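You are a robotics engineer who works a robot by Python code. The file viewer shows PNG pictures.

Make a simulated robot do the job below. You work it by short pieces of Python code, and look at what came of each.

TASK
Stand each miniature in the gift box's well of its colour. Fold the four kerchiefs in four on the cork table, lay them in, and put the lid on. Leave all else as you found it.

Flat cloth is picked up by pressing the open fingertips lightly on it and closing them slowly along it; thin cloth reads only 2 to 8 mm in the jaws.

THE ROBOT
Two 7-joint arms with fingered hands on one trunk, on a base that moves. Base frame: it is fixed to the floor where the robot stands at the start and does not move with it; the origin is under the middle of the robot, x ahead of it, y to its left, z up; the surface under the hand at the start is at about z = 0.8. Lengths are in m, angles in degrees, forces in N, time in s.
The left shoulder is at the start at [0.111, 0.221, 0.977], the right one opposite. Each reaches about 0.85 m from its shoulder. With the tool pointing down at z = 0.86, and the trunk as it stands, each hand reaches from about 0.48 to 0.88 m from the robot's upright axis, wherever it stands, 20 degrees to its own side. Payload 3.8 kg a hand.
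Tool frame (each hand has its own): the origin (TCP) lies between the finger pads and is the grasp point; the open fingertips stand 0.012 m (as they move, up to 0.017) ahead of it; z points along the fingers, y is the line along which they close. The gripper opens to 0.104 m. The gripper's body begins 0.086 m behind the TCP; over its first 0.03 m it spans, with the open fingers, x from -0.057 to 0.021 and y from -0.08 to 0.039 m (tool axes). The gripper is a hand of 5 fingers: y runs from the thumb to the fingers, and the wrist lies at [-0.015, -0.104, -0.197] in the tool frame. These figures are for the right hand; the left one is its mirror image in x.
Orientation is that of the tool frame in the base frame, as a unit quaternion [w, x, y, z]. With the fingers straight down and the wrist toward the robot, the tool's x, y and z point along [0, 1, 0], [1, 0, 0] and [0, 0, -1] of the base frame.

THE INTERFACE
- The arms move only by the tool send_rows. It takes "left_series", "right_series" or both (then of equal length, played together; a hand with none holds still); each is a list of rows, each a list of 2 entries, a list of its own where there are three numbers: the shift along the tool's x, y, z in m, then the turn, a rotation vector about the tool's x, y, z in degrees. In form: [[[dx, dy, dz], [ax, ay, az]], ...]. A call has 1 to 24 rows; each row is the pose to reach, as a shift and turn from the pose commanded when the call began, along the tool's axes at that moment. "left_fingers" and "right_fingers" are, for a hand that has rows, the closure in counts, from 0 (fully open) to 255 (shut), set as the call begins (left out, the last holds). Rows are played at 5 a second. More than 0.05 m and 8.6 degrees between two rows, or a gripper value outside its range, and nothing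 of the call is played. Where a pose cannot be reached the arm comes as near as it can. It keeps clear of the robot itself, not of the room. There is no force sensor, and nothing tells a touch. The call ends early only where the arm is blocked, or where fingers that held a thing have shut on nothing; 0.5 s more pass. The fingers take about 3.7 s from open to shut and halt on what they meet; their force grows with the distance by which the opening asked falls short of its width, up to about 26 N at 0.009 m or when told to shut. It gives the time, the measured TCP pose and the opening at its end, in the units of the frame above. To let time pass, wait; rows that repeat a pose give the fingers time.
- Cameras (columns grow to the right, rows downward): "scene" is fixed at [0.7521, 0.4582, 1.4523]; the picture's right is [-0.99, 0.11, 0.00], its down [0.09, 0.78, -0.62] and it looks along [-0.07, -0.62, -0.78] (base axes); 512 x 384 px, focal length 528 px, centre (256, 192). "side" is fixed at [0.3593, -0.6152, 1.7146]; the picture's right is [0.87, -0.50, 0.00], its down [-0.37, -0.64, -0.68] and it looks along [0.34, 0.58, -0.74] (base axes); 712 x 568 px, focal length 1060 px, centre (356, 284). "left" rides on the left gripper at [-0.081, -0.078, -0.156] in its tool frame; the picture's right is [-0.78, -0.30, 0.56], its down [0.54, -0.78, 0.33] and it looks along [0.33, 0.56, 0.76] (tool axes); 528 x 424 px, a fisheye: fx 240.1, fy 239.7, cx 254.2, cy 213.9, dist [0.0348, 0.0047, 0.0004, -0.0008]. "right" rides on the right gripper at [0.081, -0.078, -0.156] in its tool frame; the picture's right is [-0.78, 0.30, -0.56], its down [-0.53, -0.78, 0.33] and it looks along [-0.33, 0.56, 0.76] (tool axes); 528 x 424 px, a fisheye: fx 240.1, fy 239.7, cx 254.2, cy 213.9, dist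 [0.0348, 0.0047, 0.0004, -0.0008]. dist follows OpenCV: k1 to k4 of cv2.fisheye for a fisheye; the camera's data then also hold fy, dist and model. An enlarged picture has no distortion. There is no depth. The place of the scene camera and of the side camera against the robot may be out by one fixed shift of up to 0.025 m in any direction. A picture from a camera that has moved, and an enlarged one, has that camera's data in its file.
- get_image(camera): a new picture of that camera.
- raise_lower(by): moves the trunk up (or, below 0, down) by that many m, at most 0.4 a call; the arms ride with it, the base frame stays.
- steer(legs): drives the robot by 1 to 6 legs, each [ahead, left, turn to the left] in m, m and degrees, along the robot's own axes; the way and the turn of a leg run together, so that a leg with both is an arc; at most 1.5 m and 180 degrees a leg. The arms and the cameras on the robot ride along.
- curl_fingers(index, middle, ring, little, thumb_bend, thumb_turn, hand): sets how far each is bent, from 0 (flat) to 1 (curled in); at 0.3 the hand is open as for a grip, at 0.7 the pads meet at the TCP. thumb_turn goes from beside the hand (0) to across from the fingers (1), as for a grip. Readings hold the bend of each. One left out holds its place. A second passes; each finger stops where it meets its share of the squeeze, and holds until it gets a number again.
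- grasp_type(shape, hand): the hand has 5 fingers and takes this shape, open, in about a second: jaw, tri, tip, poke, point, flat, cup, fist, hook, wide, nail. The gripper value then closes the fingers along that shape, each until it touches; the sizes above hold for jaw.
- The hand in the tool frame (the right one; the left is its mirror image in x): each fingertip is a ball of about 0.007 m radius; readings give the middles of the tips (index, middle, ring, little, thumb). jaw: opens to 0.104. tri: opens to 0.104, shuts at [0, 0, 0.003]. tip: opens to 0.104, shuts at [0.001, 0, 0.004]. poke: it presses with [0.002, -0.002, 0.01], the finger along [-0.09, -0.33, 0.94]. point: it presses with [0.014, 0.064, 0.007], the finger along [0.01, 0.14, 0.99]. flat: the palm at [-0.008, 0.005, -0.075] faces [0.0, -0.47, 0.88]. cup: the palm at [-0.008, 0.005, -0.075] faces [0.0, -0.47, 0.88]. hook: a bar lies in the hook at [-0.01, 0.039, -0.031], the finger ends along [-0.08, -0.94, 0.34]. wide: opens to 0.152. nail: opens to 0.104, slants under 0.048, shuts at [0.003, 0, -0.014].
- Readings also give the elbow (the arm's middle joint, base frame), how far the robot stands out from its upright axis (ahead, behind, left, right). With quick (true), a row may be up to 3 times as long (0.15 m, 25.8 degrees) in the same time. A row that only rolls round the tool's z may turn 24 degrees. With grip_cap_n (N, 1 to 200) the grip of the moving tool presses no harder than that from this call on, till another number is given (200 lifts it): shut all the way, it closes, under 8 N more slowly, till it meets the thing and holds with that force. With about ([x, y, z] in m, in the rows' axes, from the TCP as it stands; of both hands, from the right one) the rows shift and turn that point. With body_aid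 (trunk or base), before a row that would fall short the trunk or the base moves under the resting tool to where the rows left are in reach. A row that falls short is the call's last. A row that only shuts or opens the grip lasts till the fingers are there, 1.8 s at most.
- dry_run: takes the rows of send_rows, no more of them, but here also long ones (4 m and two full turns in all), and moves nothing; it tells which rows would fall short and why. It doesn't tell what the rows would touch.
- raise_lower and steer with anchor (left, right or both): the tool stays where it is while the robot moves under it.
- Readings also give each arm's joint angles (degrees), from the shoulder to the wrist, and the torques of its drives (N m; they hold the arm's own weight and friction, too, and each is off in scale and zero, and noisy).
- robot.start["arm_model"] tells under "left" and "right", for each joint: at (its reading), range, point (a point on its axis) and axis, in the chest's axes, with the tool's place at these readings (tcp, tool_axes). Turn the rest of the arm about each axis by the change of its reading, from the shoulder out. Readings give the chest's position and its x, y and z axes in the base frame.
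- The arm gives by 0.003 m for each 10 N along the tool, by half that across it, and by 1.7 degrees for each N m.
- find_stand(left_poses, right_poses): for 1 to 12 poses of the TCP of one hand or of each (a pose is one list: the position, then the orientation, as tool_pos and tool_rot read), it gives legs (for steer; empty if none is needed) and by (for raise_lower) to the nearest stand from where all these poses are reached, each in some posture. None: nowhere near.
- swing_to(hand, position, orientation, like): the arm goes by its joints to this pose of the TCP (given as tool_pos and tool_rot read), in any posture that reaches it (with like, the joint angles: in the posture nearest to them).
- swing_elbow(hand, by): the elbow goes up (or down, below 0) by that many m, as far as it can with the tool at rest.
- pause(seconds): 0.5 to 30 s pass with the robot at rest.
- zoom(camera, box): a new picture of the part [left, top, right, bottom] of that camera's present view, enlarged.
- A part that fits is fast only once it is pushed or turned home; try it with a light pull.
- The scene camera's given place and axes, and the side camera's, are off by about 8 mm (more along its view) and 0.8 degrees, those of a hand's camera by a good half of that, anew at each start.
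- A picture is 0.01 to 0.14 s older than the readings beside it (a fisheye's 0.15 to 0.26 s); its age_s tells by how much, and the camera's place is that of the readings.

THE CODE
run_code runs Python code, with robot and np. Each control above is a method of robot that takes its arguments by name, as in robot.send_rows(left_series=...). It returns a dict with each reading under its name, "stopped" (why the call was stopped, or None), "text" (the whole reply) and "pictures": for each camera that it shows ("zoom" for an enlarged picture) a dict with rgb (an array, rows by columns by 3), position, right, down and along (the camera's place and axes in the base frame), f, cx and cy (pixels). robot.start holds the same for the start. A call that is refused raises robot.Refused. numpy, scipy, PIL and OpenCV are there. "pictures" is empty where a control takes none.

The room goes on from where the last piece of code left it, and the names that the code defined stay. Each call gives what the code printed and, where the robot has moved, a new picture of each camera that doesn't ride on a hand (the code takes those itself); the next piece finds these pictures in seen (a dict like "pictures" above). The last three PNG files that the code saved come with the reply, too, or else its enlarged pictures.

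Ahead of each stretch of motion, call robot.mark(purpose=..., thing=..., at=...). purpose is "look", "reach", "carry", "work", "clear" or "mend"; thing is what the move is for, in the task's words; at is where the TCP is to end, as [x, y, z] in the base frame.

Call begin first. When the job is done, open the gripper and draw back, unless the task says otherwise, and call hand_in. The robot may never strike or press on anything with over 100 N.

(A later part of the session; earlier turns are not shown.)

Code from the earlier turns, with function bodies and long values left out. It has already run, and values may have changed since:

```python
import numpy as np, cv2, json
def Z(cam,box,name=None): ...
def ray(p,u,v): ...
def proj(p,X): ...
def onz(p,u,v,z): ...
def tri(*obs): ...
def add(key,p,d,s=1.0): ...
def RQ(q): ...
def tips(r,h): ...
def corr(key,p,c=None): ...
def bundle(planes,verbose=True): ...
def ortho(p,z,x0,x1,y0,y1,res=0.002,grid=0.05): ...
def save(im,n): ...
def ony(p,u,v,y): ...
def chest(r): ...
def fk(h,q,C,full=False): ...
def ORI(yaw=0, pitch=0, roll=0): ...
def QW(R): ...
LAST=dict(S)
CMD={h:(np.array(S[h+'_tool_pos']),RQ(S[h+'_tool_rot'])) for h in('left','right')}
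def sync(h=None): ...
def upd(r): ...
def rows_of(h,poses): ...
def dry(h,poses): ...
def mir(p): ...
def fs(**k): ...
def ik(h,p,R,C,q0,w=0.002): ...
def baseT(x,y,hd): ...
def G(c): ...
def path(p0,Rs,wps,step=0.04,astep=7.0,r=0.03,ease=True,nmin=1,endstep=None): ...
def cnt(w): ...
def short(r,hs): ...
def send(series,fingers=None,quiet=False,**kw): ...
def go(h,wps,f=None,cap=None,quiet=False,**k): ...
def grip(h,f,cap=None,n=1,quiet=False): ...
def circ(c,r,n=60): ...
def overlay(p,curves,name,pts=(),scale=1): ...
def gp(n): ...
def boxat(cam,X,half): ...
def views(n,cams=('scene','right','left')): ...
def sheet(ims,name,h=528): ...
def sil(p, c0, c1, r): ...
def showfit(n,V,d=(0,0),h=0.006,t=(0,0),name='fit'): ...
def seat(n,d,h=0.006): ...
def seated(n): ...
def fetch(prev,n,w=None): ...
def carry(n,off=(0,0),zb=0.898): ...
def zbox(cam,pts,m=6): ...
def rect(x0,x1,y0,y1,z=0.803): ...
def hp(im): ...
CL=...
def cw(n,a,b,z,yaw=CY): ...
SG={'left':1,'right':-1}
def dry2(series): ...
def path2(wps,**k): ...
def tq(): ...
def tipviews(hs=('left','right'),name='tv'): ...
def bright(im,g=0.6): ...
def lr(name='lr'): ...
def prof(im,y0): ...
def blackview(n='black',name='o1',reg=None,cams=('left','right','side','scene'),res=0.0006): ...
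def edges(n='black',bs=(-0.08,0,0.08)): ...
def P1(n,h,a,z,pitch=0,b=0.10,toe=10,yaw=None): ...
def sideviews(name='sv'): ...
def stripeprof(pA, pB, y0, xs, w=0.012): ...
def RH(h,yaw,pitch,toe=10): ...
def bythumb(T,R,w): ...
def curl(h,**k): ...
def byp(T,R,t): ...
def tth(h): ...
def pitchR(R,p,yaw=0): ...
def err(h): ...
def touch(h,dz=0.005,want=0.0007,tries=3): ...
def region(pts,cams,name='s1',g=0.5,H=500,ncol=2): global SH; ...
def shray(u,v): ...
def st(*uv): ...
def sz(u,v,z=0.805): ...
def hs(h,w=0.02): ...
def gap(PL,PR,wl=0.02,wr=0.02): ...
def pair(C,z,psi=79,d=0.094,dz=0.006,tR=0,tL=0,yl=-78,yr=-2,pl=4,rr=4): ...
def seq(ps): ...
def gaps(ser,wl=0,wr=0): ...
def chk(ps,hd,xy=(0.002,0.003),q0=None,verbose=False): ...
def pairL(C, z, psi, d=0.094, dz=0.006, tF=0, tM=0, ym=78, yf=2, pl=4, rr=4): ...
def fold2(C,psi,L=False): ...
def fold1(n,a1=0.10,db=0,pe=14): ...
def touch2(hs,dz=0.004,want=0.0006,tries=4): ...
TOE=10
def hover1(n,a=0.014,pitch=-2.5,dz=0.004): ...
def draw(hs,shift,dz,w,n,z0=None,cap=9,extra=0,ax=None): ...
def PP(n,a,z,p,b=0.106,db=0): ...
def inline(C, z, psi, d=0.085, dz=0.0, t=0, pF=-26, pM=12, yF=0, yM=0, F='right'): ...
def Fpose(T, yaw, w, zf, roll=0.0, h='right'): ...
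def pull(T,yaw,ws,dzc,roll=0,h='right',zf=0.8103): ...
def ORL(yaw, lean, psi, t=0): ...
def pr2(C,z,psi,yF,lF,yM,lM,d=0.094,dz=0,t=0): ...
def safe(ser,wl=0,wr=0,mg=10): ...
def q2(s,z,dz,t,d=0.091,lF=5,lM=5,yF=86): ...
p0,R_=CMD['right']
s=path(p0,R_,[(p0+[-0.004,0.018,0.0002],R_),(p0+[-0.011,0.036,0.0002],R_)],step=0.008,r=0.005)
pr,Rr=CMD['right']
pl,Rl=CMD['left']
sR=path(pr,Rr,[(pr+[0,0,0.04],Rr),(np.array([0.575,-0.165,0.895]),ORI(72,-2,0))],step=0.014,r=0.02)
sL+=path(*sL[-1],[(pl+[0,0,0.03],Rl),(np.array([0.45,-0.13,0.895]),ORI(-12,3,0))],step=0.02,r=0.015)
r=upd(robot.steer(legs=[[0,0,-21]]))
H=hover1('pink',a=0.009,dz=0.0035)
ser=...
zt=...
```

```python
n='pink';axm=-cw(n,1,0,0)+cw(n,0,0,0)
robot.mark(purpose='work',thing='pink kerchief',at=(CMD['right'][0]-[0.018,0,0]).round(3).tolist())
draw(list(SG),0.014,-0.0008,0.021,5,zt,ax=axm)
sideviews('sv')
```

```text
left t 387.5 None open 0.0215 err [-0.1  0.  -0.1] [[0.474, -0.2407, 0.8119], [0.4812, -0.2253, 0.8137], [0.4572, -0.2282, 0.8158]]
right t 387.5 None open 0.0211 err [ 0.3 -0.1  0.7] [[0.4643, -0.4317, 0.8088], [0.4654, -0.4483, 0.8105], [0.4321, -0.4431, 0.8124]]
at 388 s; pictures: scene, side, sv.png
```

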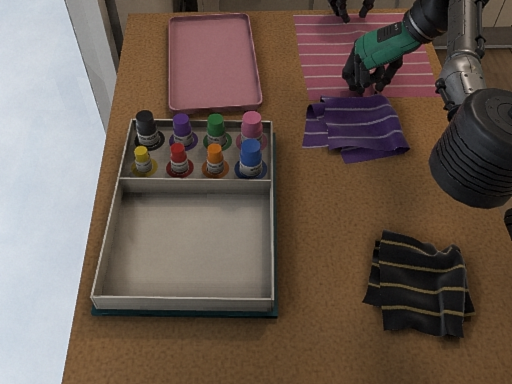

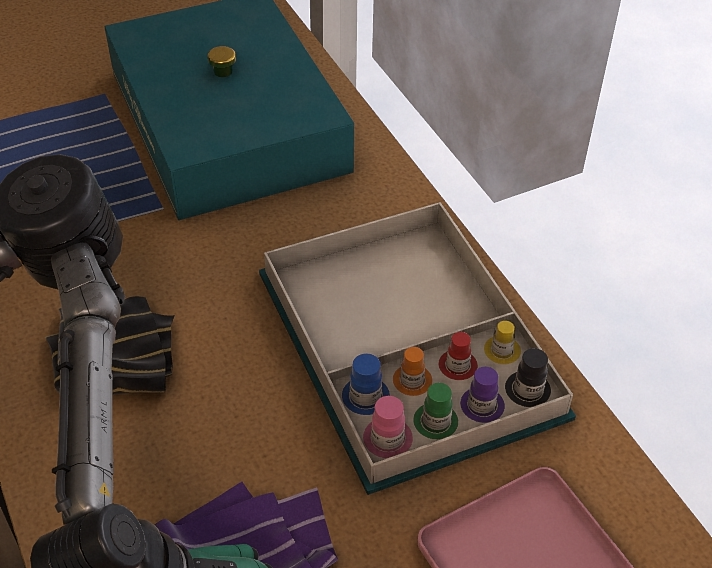

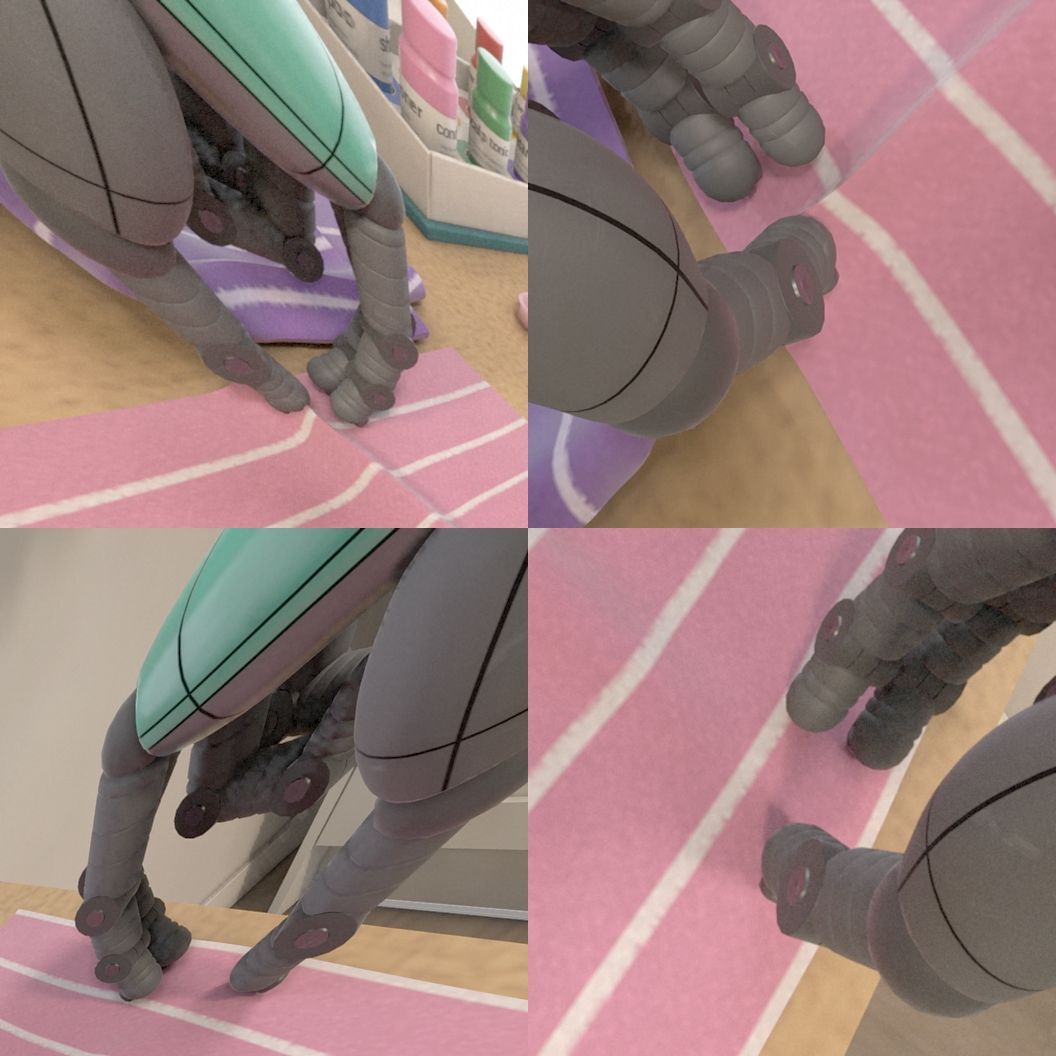

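```python
blackview('pink','o1',cams=('left','right','scene'))
print(LAST['right_fingertips'],LAST['right_bend'],LAST['right_joint torques'],LAST['left_fingertips'])
region([[x,y,z] for x in (0.425,0.48) for y in (-0.46,-0.42) for z in (0.803,0.825)],('left','right'),'s1',0.7,H=560)
```

```text
[[0.008, 0.0172, 0.0046], [-0.0086, 0.0166, 0.0028], [-0.0259, -0.007, -0.0559], [-0.0352, -0.0078, -0.0621], [-0.0001, -0.0161, 0.0023]] [0.63, 0.63, 0.96, 0.96, 0.62, 1.0] [13.31, 0.95, 8.71, 0.45, 0.0, 0.25, -0.03] [[-0.0079, 0.0126, 0.0039], [0.0088, 0.0156, 0.0017], [0.0245, -0.0077, -0.0591], [0.0362, -0.0084, -0.0659], [0.0, -0.007, 0.0007]]
at 388 s; pictures: o1.png, s1.png
```

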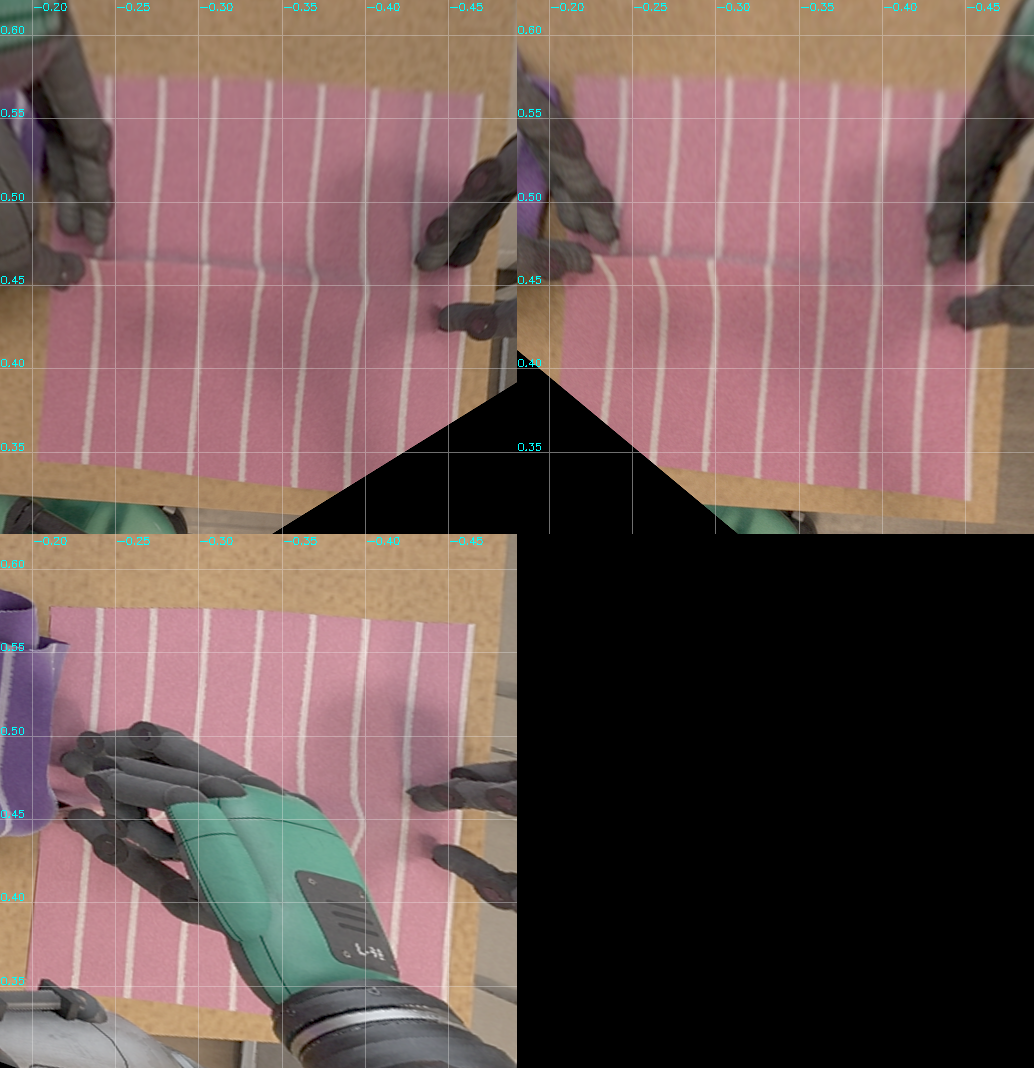

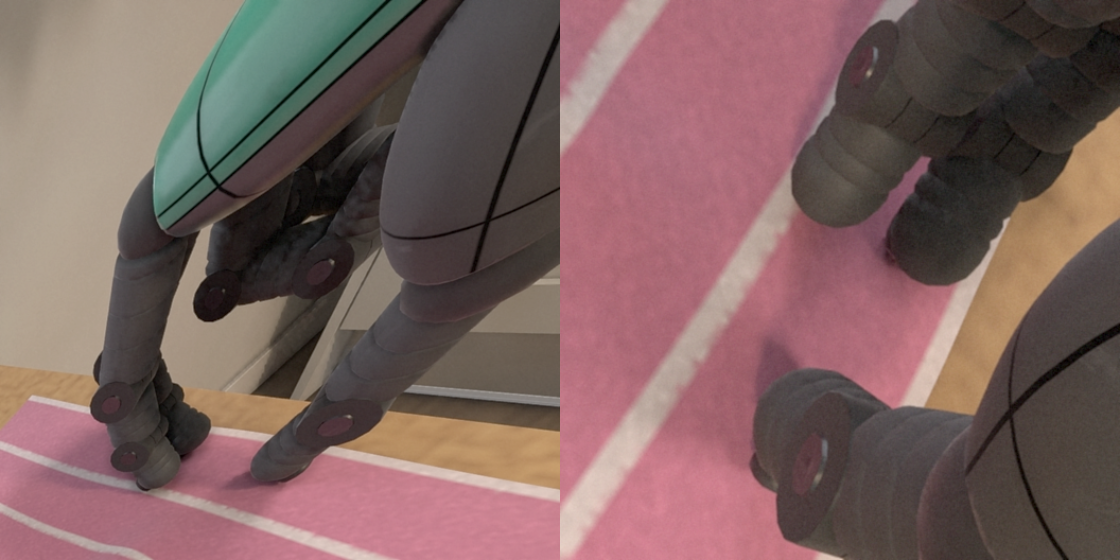

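```python
p0,R_=CMD['right']
send({'right':[(p0+axm*0.014*k/4+[0,0,0.0005],R_) for k in range(0,5)]})
print(np.round(tips(LAST,'right')[[0,1,4]],4))
sideviews('sv')
```

```text
t=388.1 stopped=stopped in row 1 (left hand): the held thing left the tool; the commanded pose is now the measured one
 right: pos [0.4478, -0.4415, 0.814] err_mm [13.9 -1.3  0.2] rot_err [ 0.1 -0.1 -0. ] open 0.0207 q [101.5, 52.4, -72.4, 99.4, 79.7, -66.8, 11.8] right joints allow a turn about the tool's z of: [170.0, -100.0] stopped in row 1 (left hand): the held thing left the tool; the commanded pose is now the measured one
[[ 0.4639 -0.4318  0.8088]
 [ 0.4658 -0.4484  0.8088]
 [ 0.4286 -0.4437  0.8119]]
at 388 s; pictures: scene, side, sv.png
```

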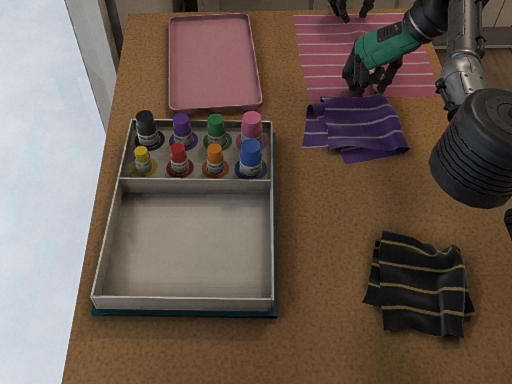

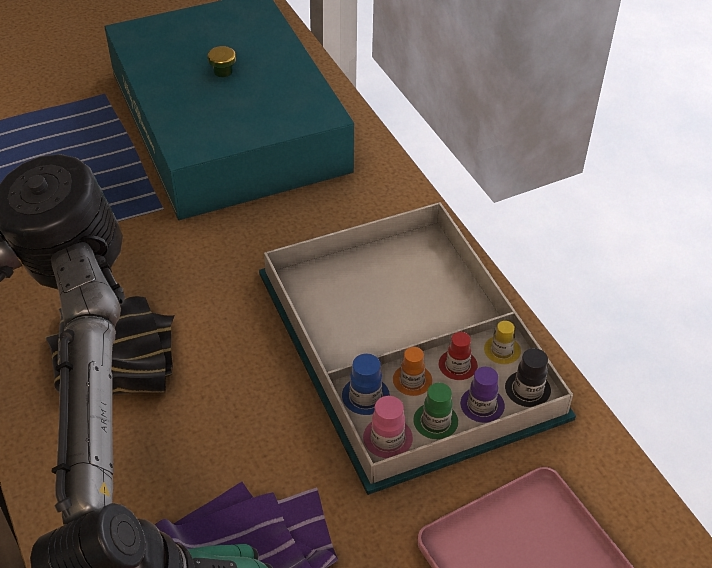

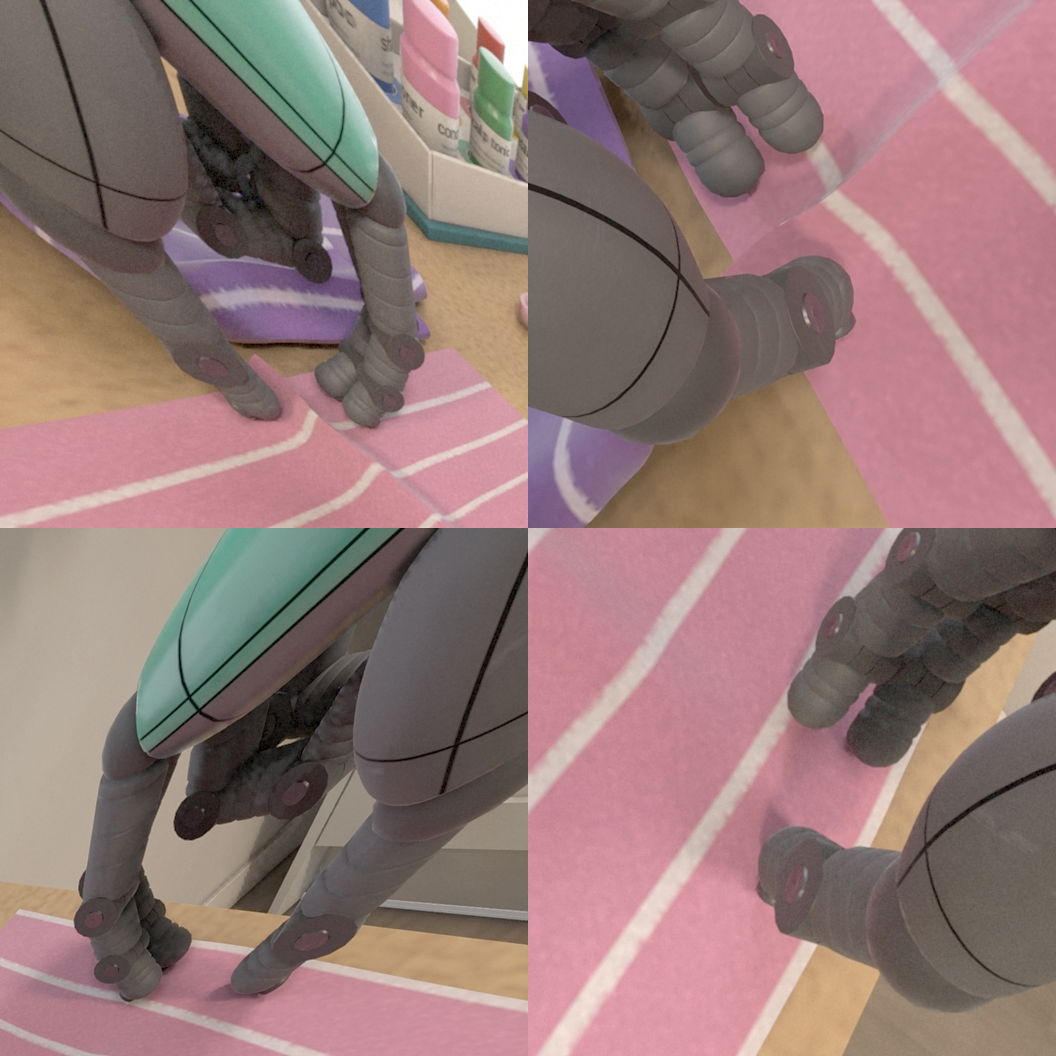

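```python
sync()
p0,R_=CMD['right'];p0=np.r_[p0[:2],0.8136]
send({'right':[(p0+axm*0.015*k/4,R_) for k in range(1,5)]})
print(np.round(tips(LAST,'right')[[0,1,4]],4),np.round(tips(LAST,'left')[[0,1,4]],4))
sideviews('sv')
```

```text
t=389.3 stopped=None
 right: pos [0.4333, -0.4403, 0.8145] err_mm [0.5 0.  0.9] rot_err [ 0.  -0.2 -0. ] open 0.0207 q [100.9, 55.2, -71.9, 102.9, 79.9, -66.8, 12.7] right joints allow a turn about the tool's z of: [180.0, -110.0]
[[ 0.4519 -0.4299  0.8097]
 [ 0.4513 -0.4472  0.8094]
 [ 0.4141 -0.4425  0.8123]] [[ 0.4784 -0.2431  0.8117]
 [ 0.4832 -0.2253  0.811 ]
 [ 0.4469 -0.2256  0.8143]]
at 390 s; pictures: scene, side, sv.png
```

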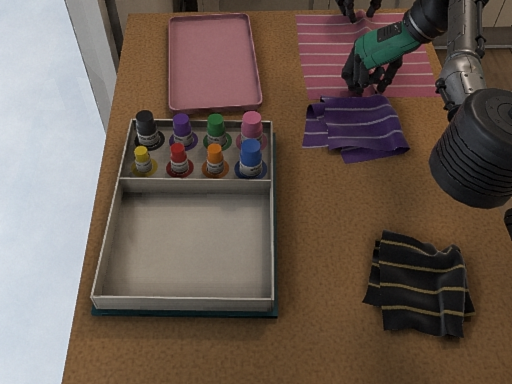

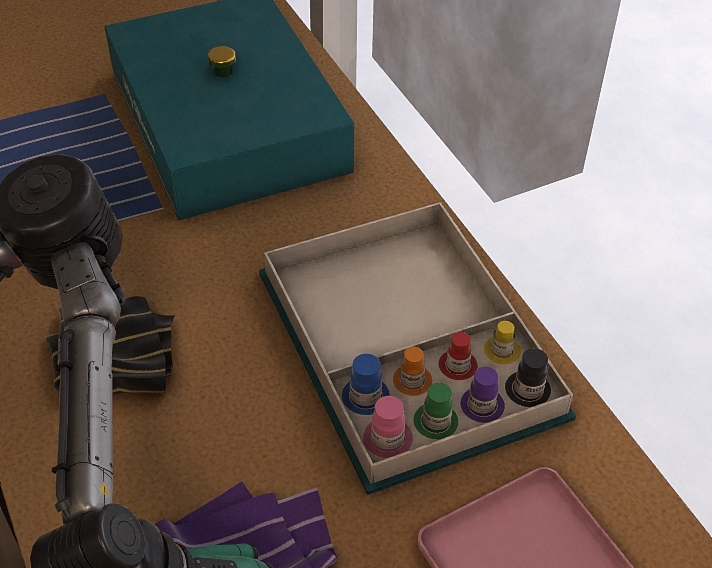

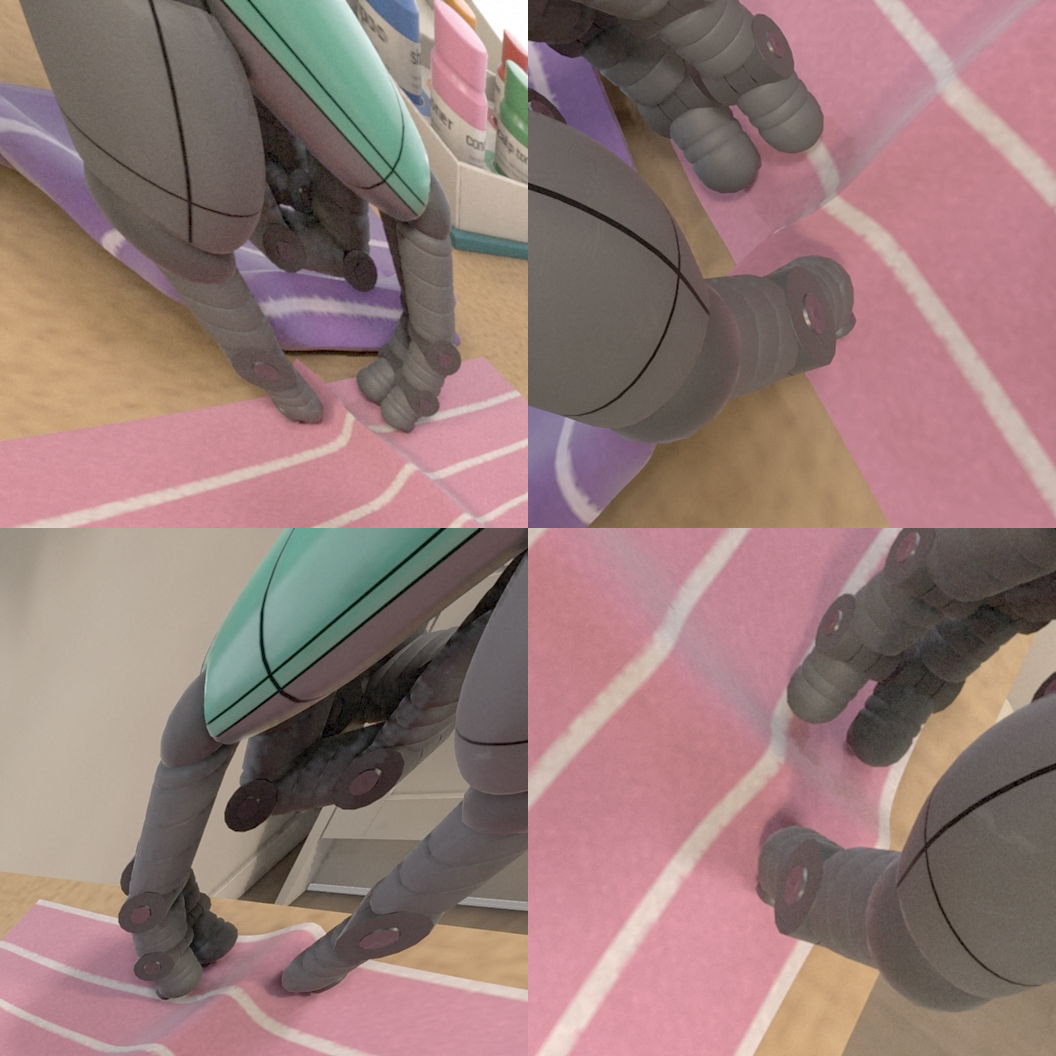

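```python
R_=P1('pink','right',0,0,-2.0,0.106,TOE)[1]
tf6=np.array([0.0008,0.068/2+0.0072,0.0044])
G0=byp([0.462,-0.4385,0.8128],R_,tf6)
p0=CMD['right'][0]
rows=[(p0+[0,0,0.004],R_)]+[(p0+(G0[0]-p0)*k/7+[0,0,0.002*(1-k/7)+0.001*np.sin(np.pi*k/7)],R_) for k in range(1,8)]+[G0]
robot.mark(purpose='mend',thing='pink kerchief',at=G0[0].round(3).tolist())
send({'right':rows},{'right':cnt(0.068)},quiet=True);print(np.round(tips(LAST,'right')[[0,1,4]],4),LAST['right_joint torques'],err('right'))
zt=touch2(['right'],0.0038);print(LAST['right_joint torques'])
draw(['right'],0.011,-0.0003,0.054,4,zt,ax=axm)
sideviews('sv')
```

```text
[[ 0.4615 -0.432   0.8129]
 [ 0.4629 -0.4482  0.8134]
 [ 0.3799 -0.4481  0.8171]] [13.52, 1.5, 9.62, 0.68, -0.08, 0.62, 0.06] [-0.0001 -0.0001  0.0002]
right z 0.8148 press -0.1 tips [0.8091 0.8096 0.813 ]
right z 0.8138 press 0.9 tips [0.8091 0.8096 0.8131]
[11.3, 1.16, 8.03, 0.77, -0.12, 0.38, 0.01]
right t 394.9 None open 0.0542 err [1.4 0.5 0.9] [[0.442, -0.4303, 0.81], [0.449, -0.4466, 0.8096], [0.3779, -0.446, 0.8126]]
at 395 s; pictures: scene, side, sv.png
```

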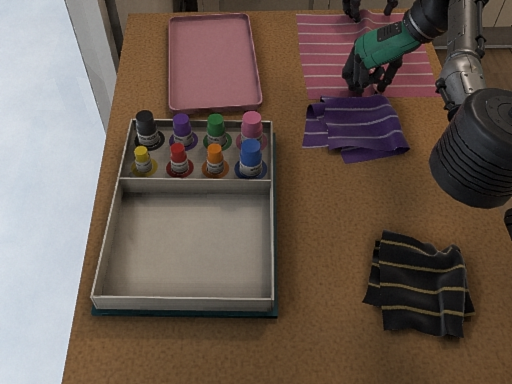

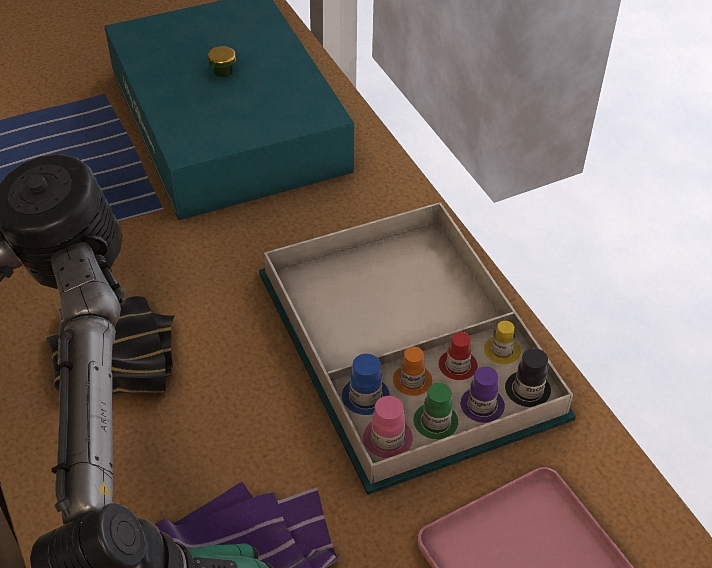

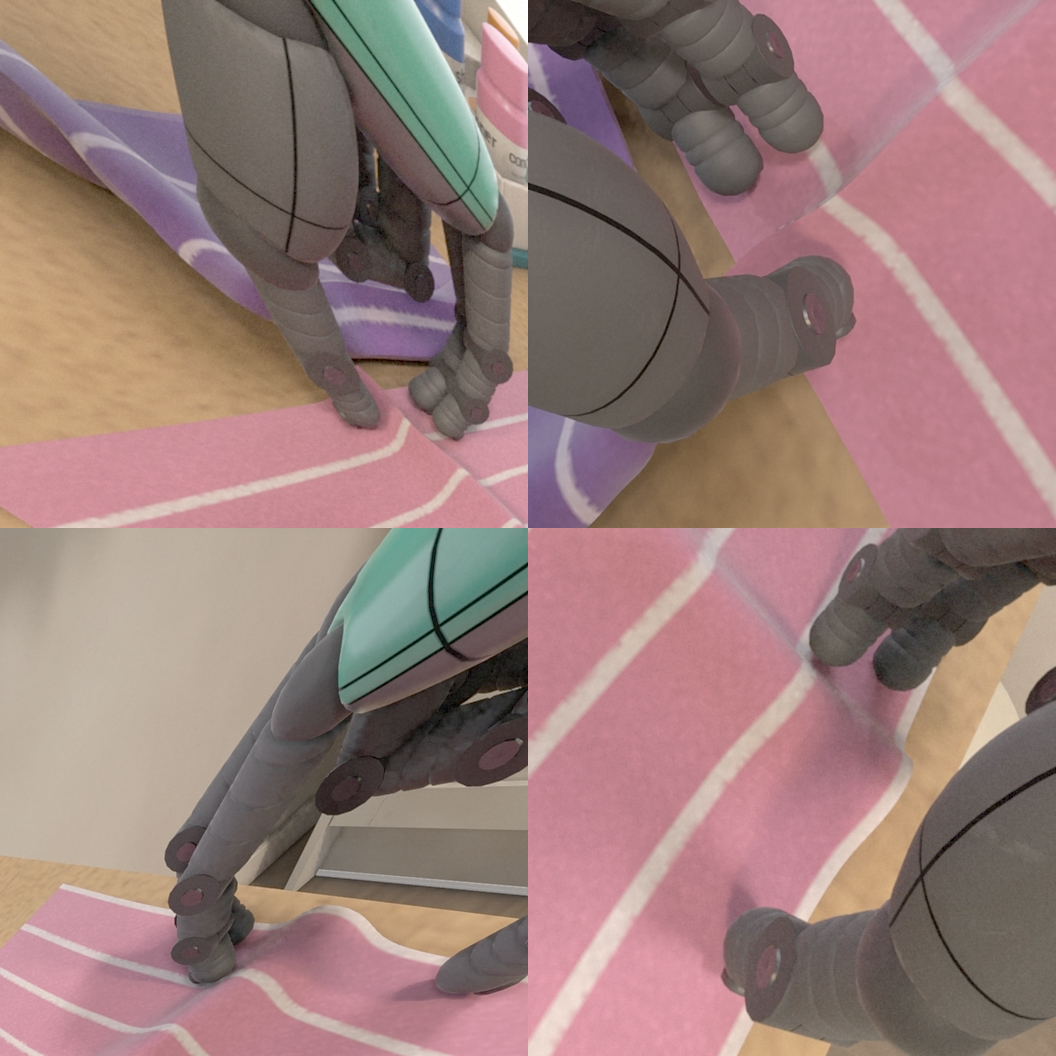

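```python
blackview('pink','o1',cams=('left','right','scene'),reg=(0.28,0.61,-0.5,-0.18))
```

```text
at 395 s; pictures: o1.png
```

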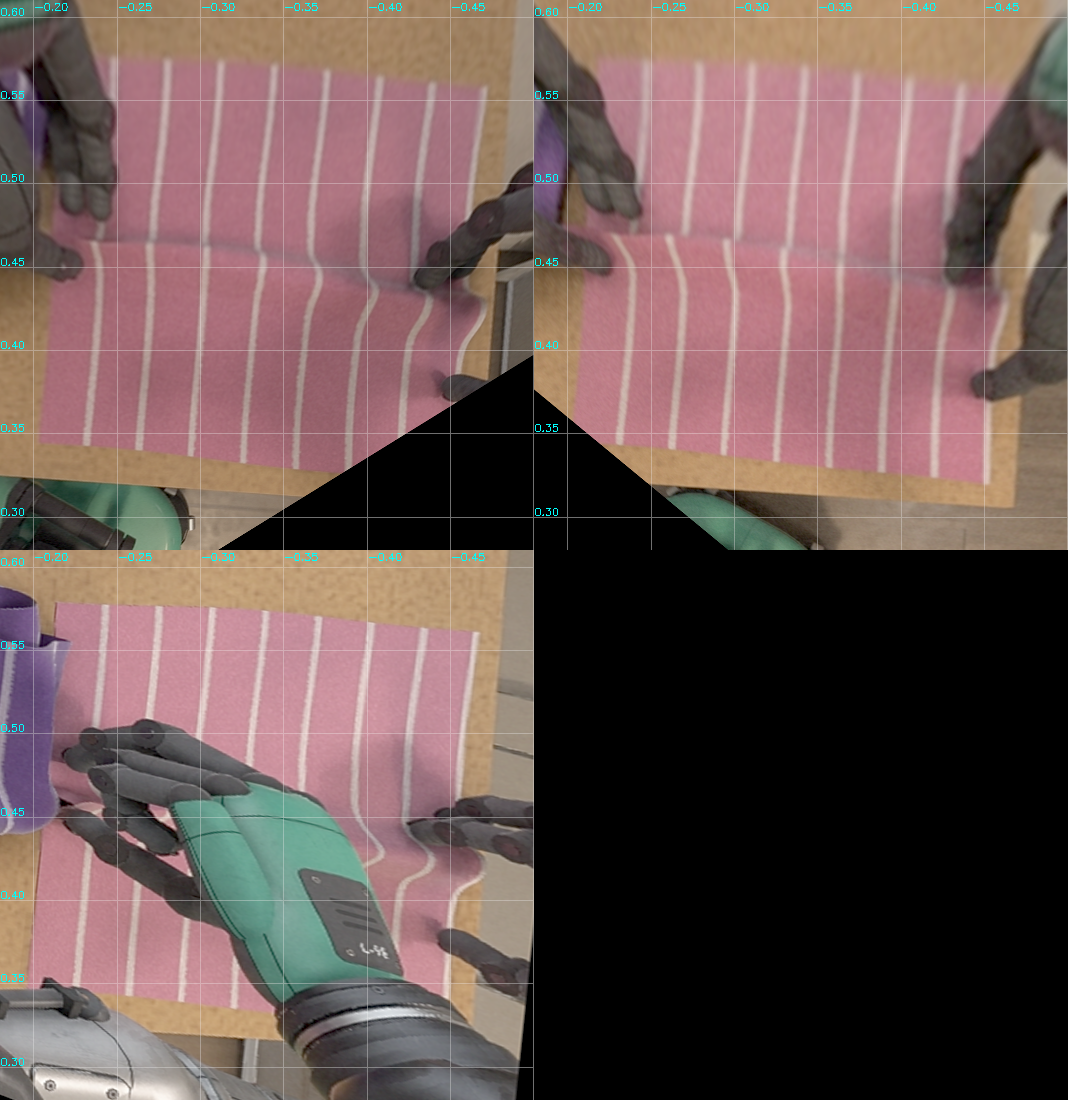

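```python
R1=P1('pink','right',0,0,1.6,0.106,TOE)[1]
tt=np.array(LAST['right_fingertips'][4]);p0=CMD['right'][0]
G1=byp([0.395,-0.446,0.8125],R1,tt)
send({'right':[(p0+[0.003,0,0.003],CMD['right'][1]),((p0+G1[0])/2+[0,0,0.004],R1),G1]},quiet=True)
print(np.round(tips(LAST,'right')[[0,1,4]],4),LAST['right_joint torques'],err('right'))
send({'right':[(G1[0]-[0,0,0.0029],R1)]},quiet=True)
print(np.round(tips(LAST,'right')[[0,1,4]],4),LAST['right_joint torques'],err('right'))
robot.mark(purpose='work',thing='pink kerchief',at=[0.454,-0.442,0.814])
draw(['right'],0.016,0.0,0.023,6,ax=-axm)
print(LAST['right_joint torques'])
sideviews('sv')
```

```text
[[ 0.4619 -0.4288  0.8127]
 [ 0.4638 -0.4473  0.8129]
 [ 0.395  -0.4445  0.8126]] [13.41, 0.9, 9.56, 0.84, -0.19, 0.64, 0.09] [ 0.0005  0.0006 -0.0003]
[[ 0.4625 -0.429   0.8109]
 [ 0.4644 -0.4475  0.8111]
 [ 0.3956 -0.4447  0.8107]] [11.7, 0.95, 8.4, 0.35, -0.29, 0.69, -0.04] [0.0011 0.0004 0.0007]
t=398.5 stopped=stopped in row 6 (right hand): the held thing left the tool; the commanded pose is now the measured one
 right: pos [0.4458, -0.4428, 0.8141] err_mm [1.2 0.4 0.6] rot_err [ 0. -0. -0.] open 0.0195 q [98.9, 55.3, -70.6, 103.2, 77.2, -63.0, 12.6] right joints allow a turn about the tool's z of: [180.0, -120.0] stopped in row 6 (right hand): the held thing left the tool; the commanded pose is now the measured one
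right t 398.5 stopped in row 6 (right hand): the held thing left the tool; the commanded pose is now the measured one open 0.0195 err [0. 0. 0.] [[0.4629, -0.4324, 0.8104], [0.465, -0.4502, 0.8109], [0.429, -0.4447, 0.81]]
[13.25, 1.0, 8.75, 0.64, -0.16, 0.33, 0.04]
at 399 s; pictures: scene, side, sv.png
```

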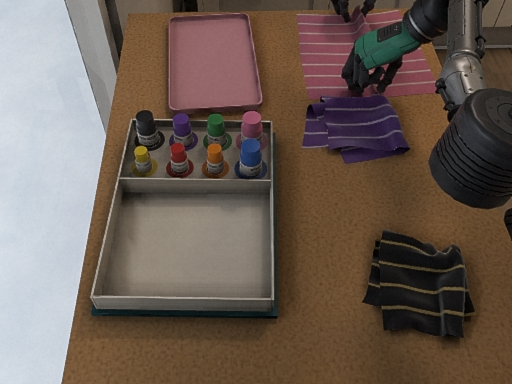

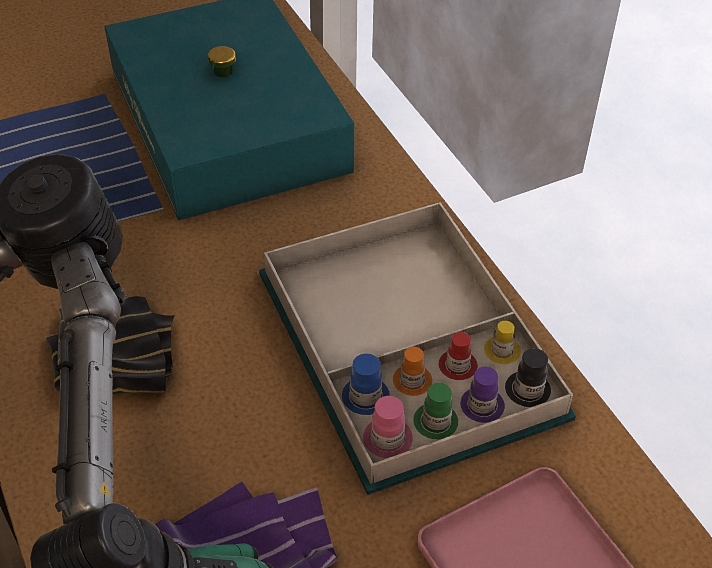

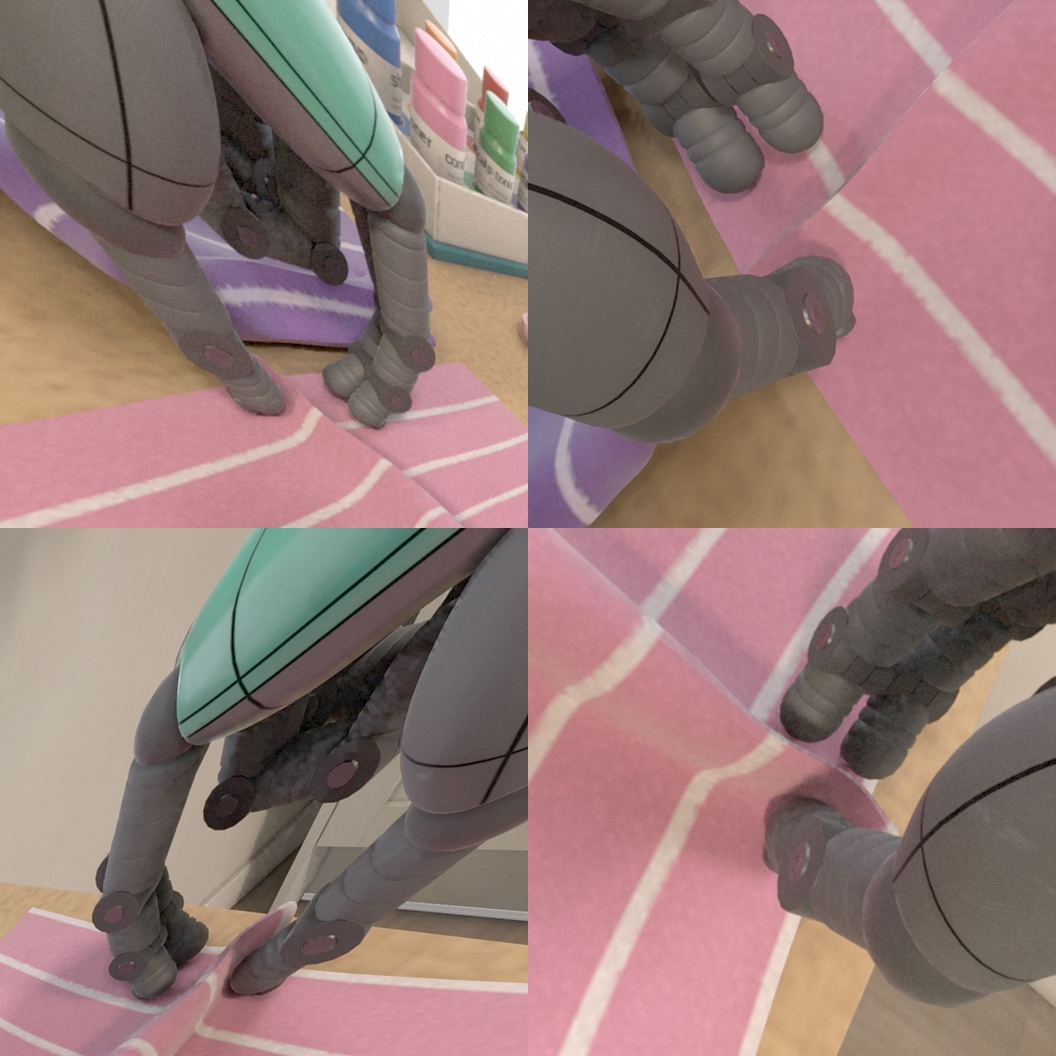

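```python
sync()
RLp=P1('pink','left',0,0,0.8,0.106,TOE)[1]
pl=CMD['left'][0];pr=CMD['right'][0]
tl_=(np.r_[pl[0]-0.001,pl[1],0.8164],RLp);tr_=(np.r_[pr[0]-0.002,pr[1],0.8148],R1)
send({'left':[tl_]*5,'right':[tr_]*5},{'left':255,'right':255},grip_cap_n=9)
ser={h:path(*CMD[h],[(np.r_[cw('pink',0.006,SG[h]*0.1065,0)[:2],0.856],P1('pink',h,0,0,0,0.106,TOE)[1])],step=0.012,nmin=5) for h in SG}
robot.mark(purpose='work',thing='pink kerchief',at=[0.56,-0.45,0.94])
send(ser,{h:255 for h in SG},grip_cap_n=14)
sideviews('sv');blackview('pink','o1',cams=('left','right'),reg=(0.28,0.61,-0.5,-0.18))
```

```text
t=400.1 stopped=None
 left: pos [0.463, -0.2305, 0.8184] err_mm [-0.5 -0.8  2. ] rot_err [-0.2 -0.1 -0.1] open 0.0 q [124.4, 30.9, -97.0, 117.0, 63.0, -91.7, 100.8]
 right: pos [0.4435, -0.4429, 0.8148] err_mm [-0.3 -0.1  0. ] rot_err [ 0.  -0.  -0.1] open 0.0 q [98.9, 55.7, -70.5, 103.6, 77.3, -63.1, 12.7] left joints allow a turn about the tool's z of: [240.0, -110.0] right joints allow a turn about the tool's z of: [180.0, -120.0]
t=402.0 stopped=None
 left: pos [0.4751, -0.2309, 0.8563] err_mm [-0.1 -0.6  0.3] rot_err [-0.1 -0.4 -0.1] open 0.0 q [126.7, 31.6, -93.1, 113.8, 67.3, -93.4, 95.6]
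 right: pos [0.4585, -0.4428, 0.8564] err_mm [-0.3 -0.2  0.4] rot_err [ 0.  -0.3 -0. ] open 0.0 q [103.3, 50.8, -68.4, 97.8, 80.3, -69.7, 11.3] left joints allow a turn about the tool's z of: [230.0, -120.0] right joints allow a turn about the tool's z of: [160.0, -100.0]
at 402 s; pictures: scene, side, sv.png, o1.png
```

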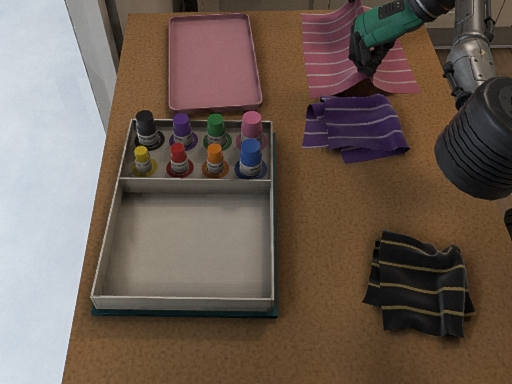

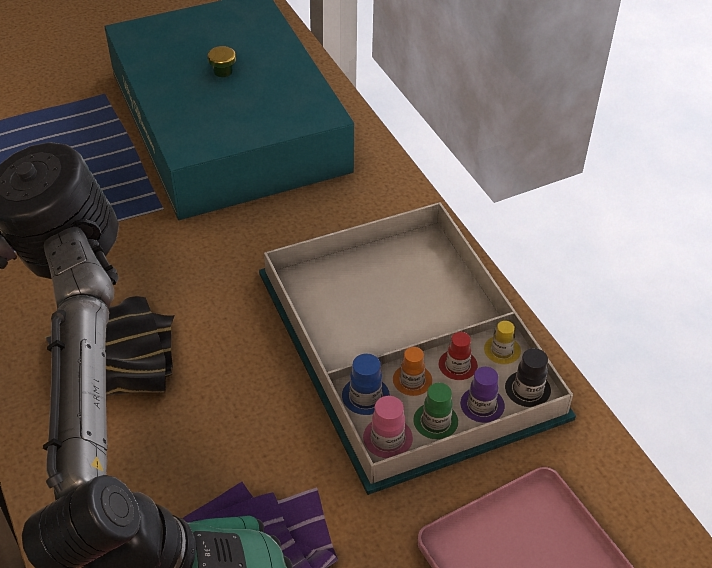

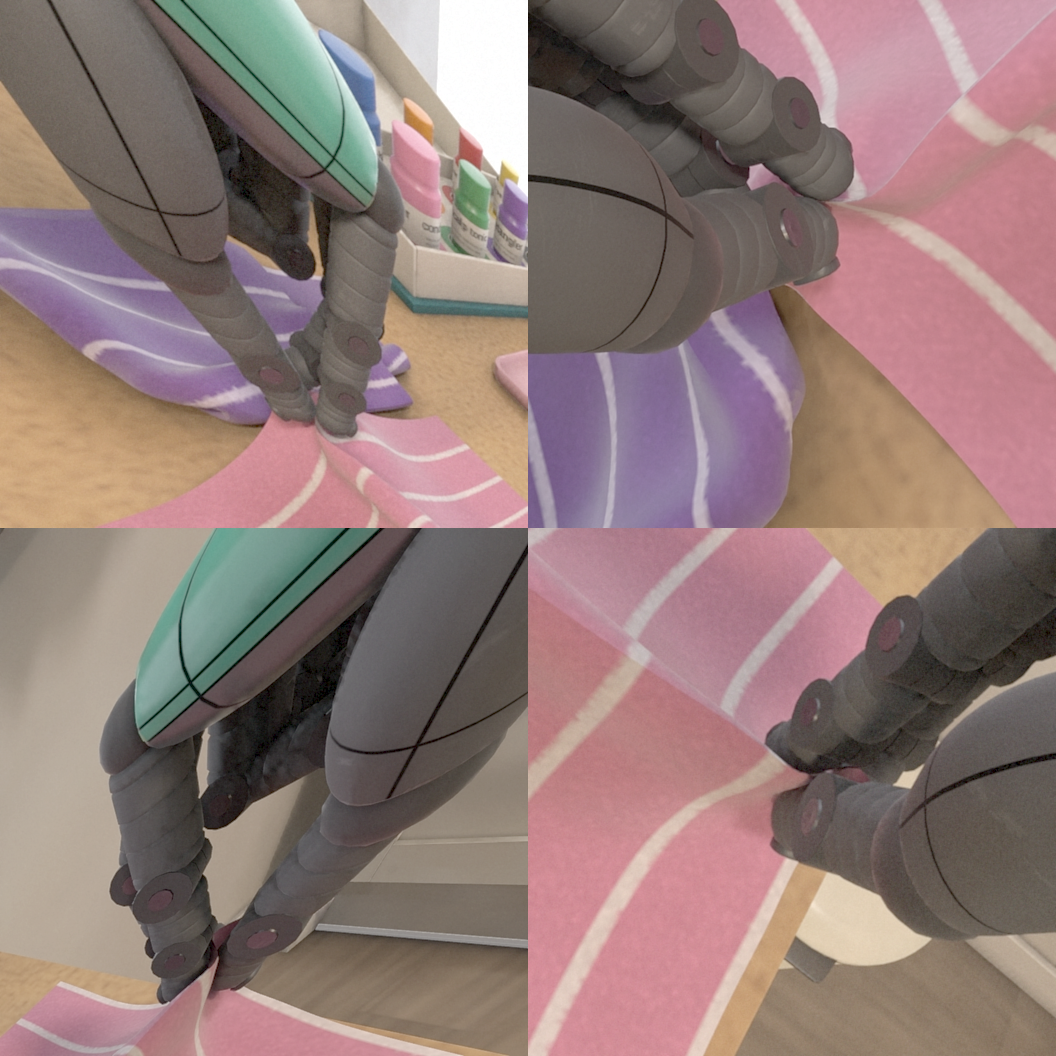

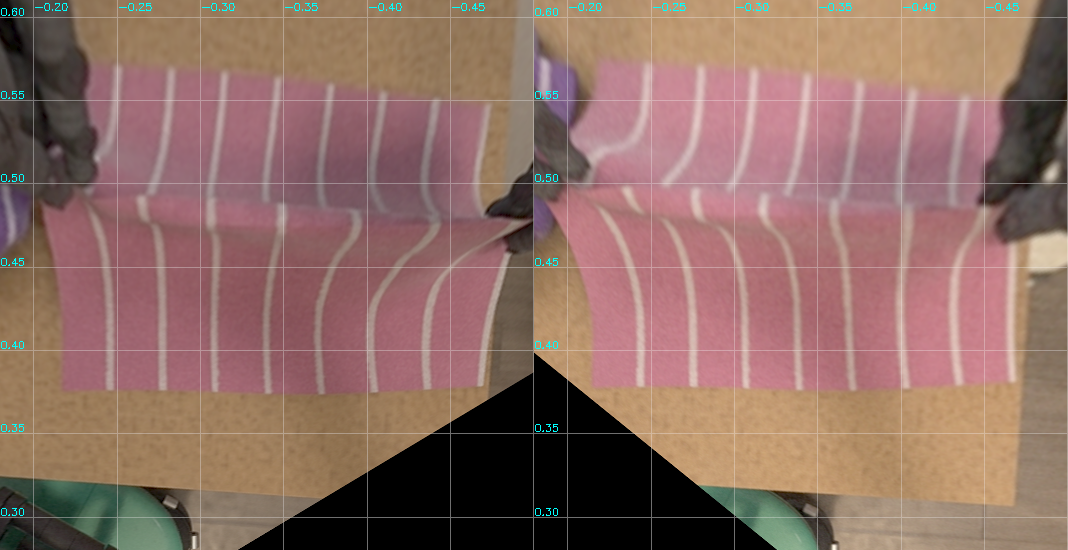

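```python
import inspect
blackview('pink','o1')
region(rect(0.36,0.60,-0.48,-0.19,0.805)+rect(0.36,0.60,-0.48,-0.19,0.87) if isinstance(rect(0,1,0,1,0),list) else np.vstack([rect(0.36,0.60,-0.48,-0.19,0.805),rect(0.36,0.60,-0.48,-0.19,0.87)]),('left','right','side','scene'),'s1')
```

```text
at 402 s; pictures: o1.png, s1.png
```

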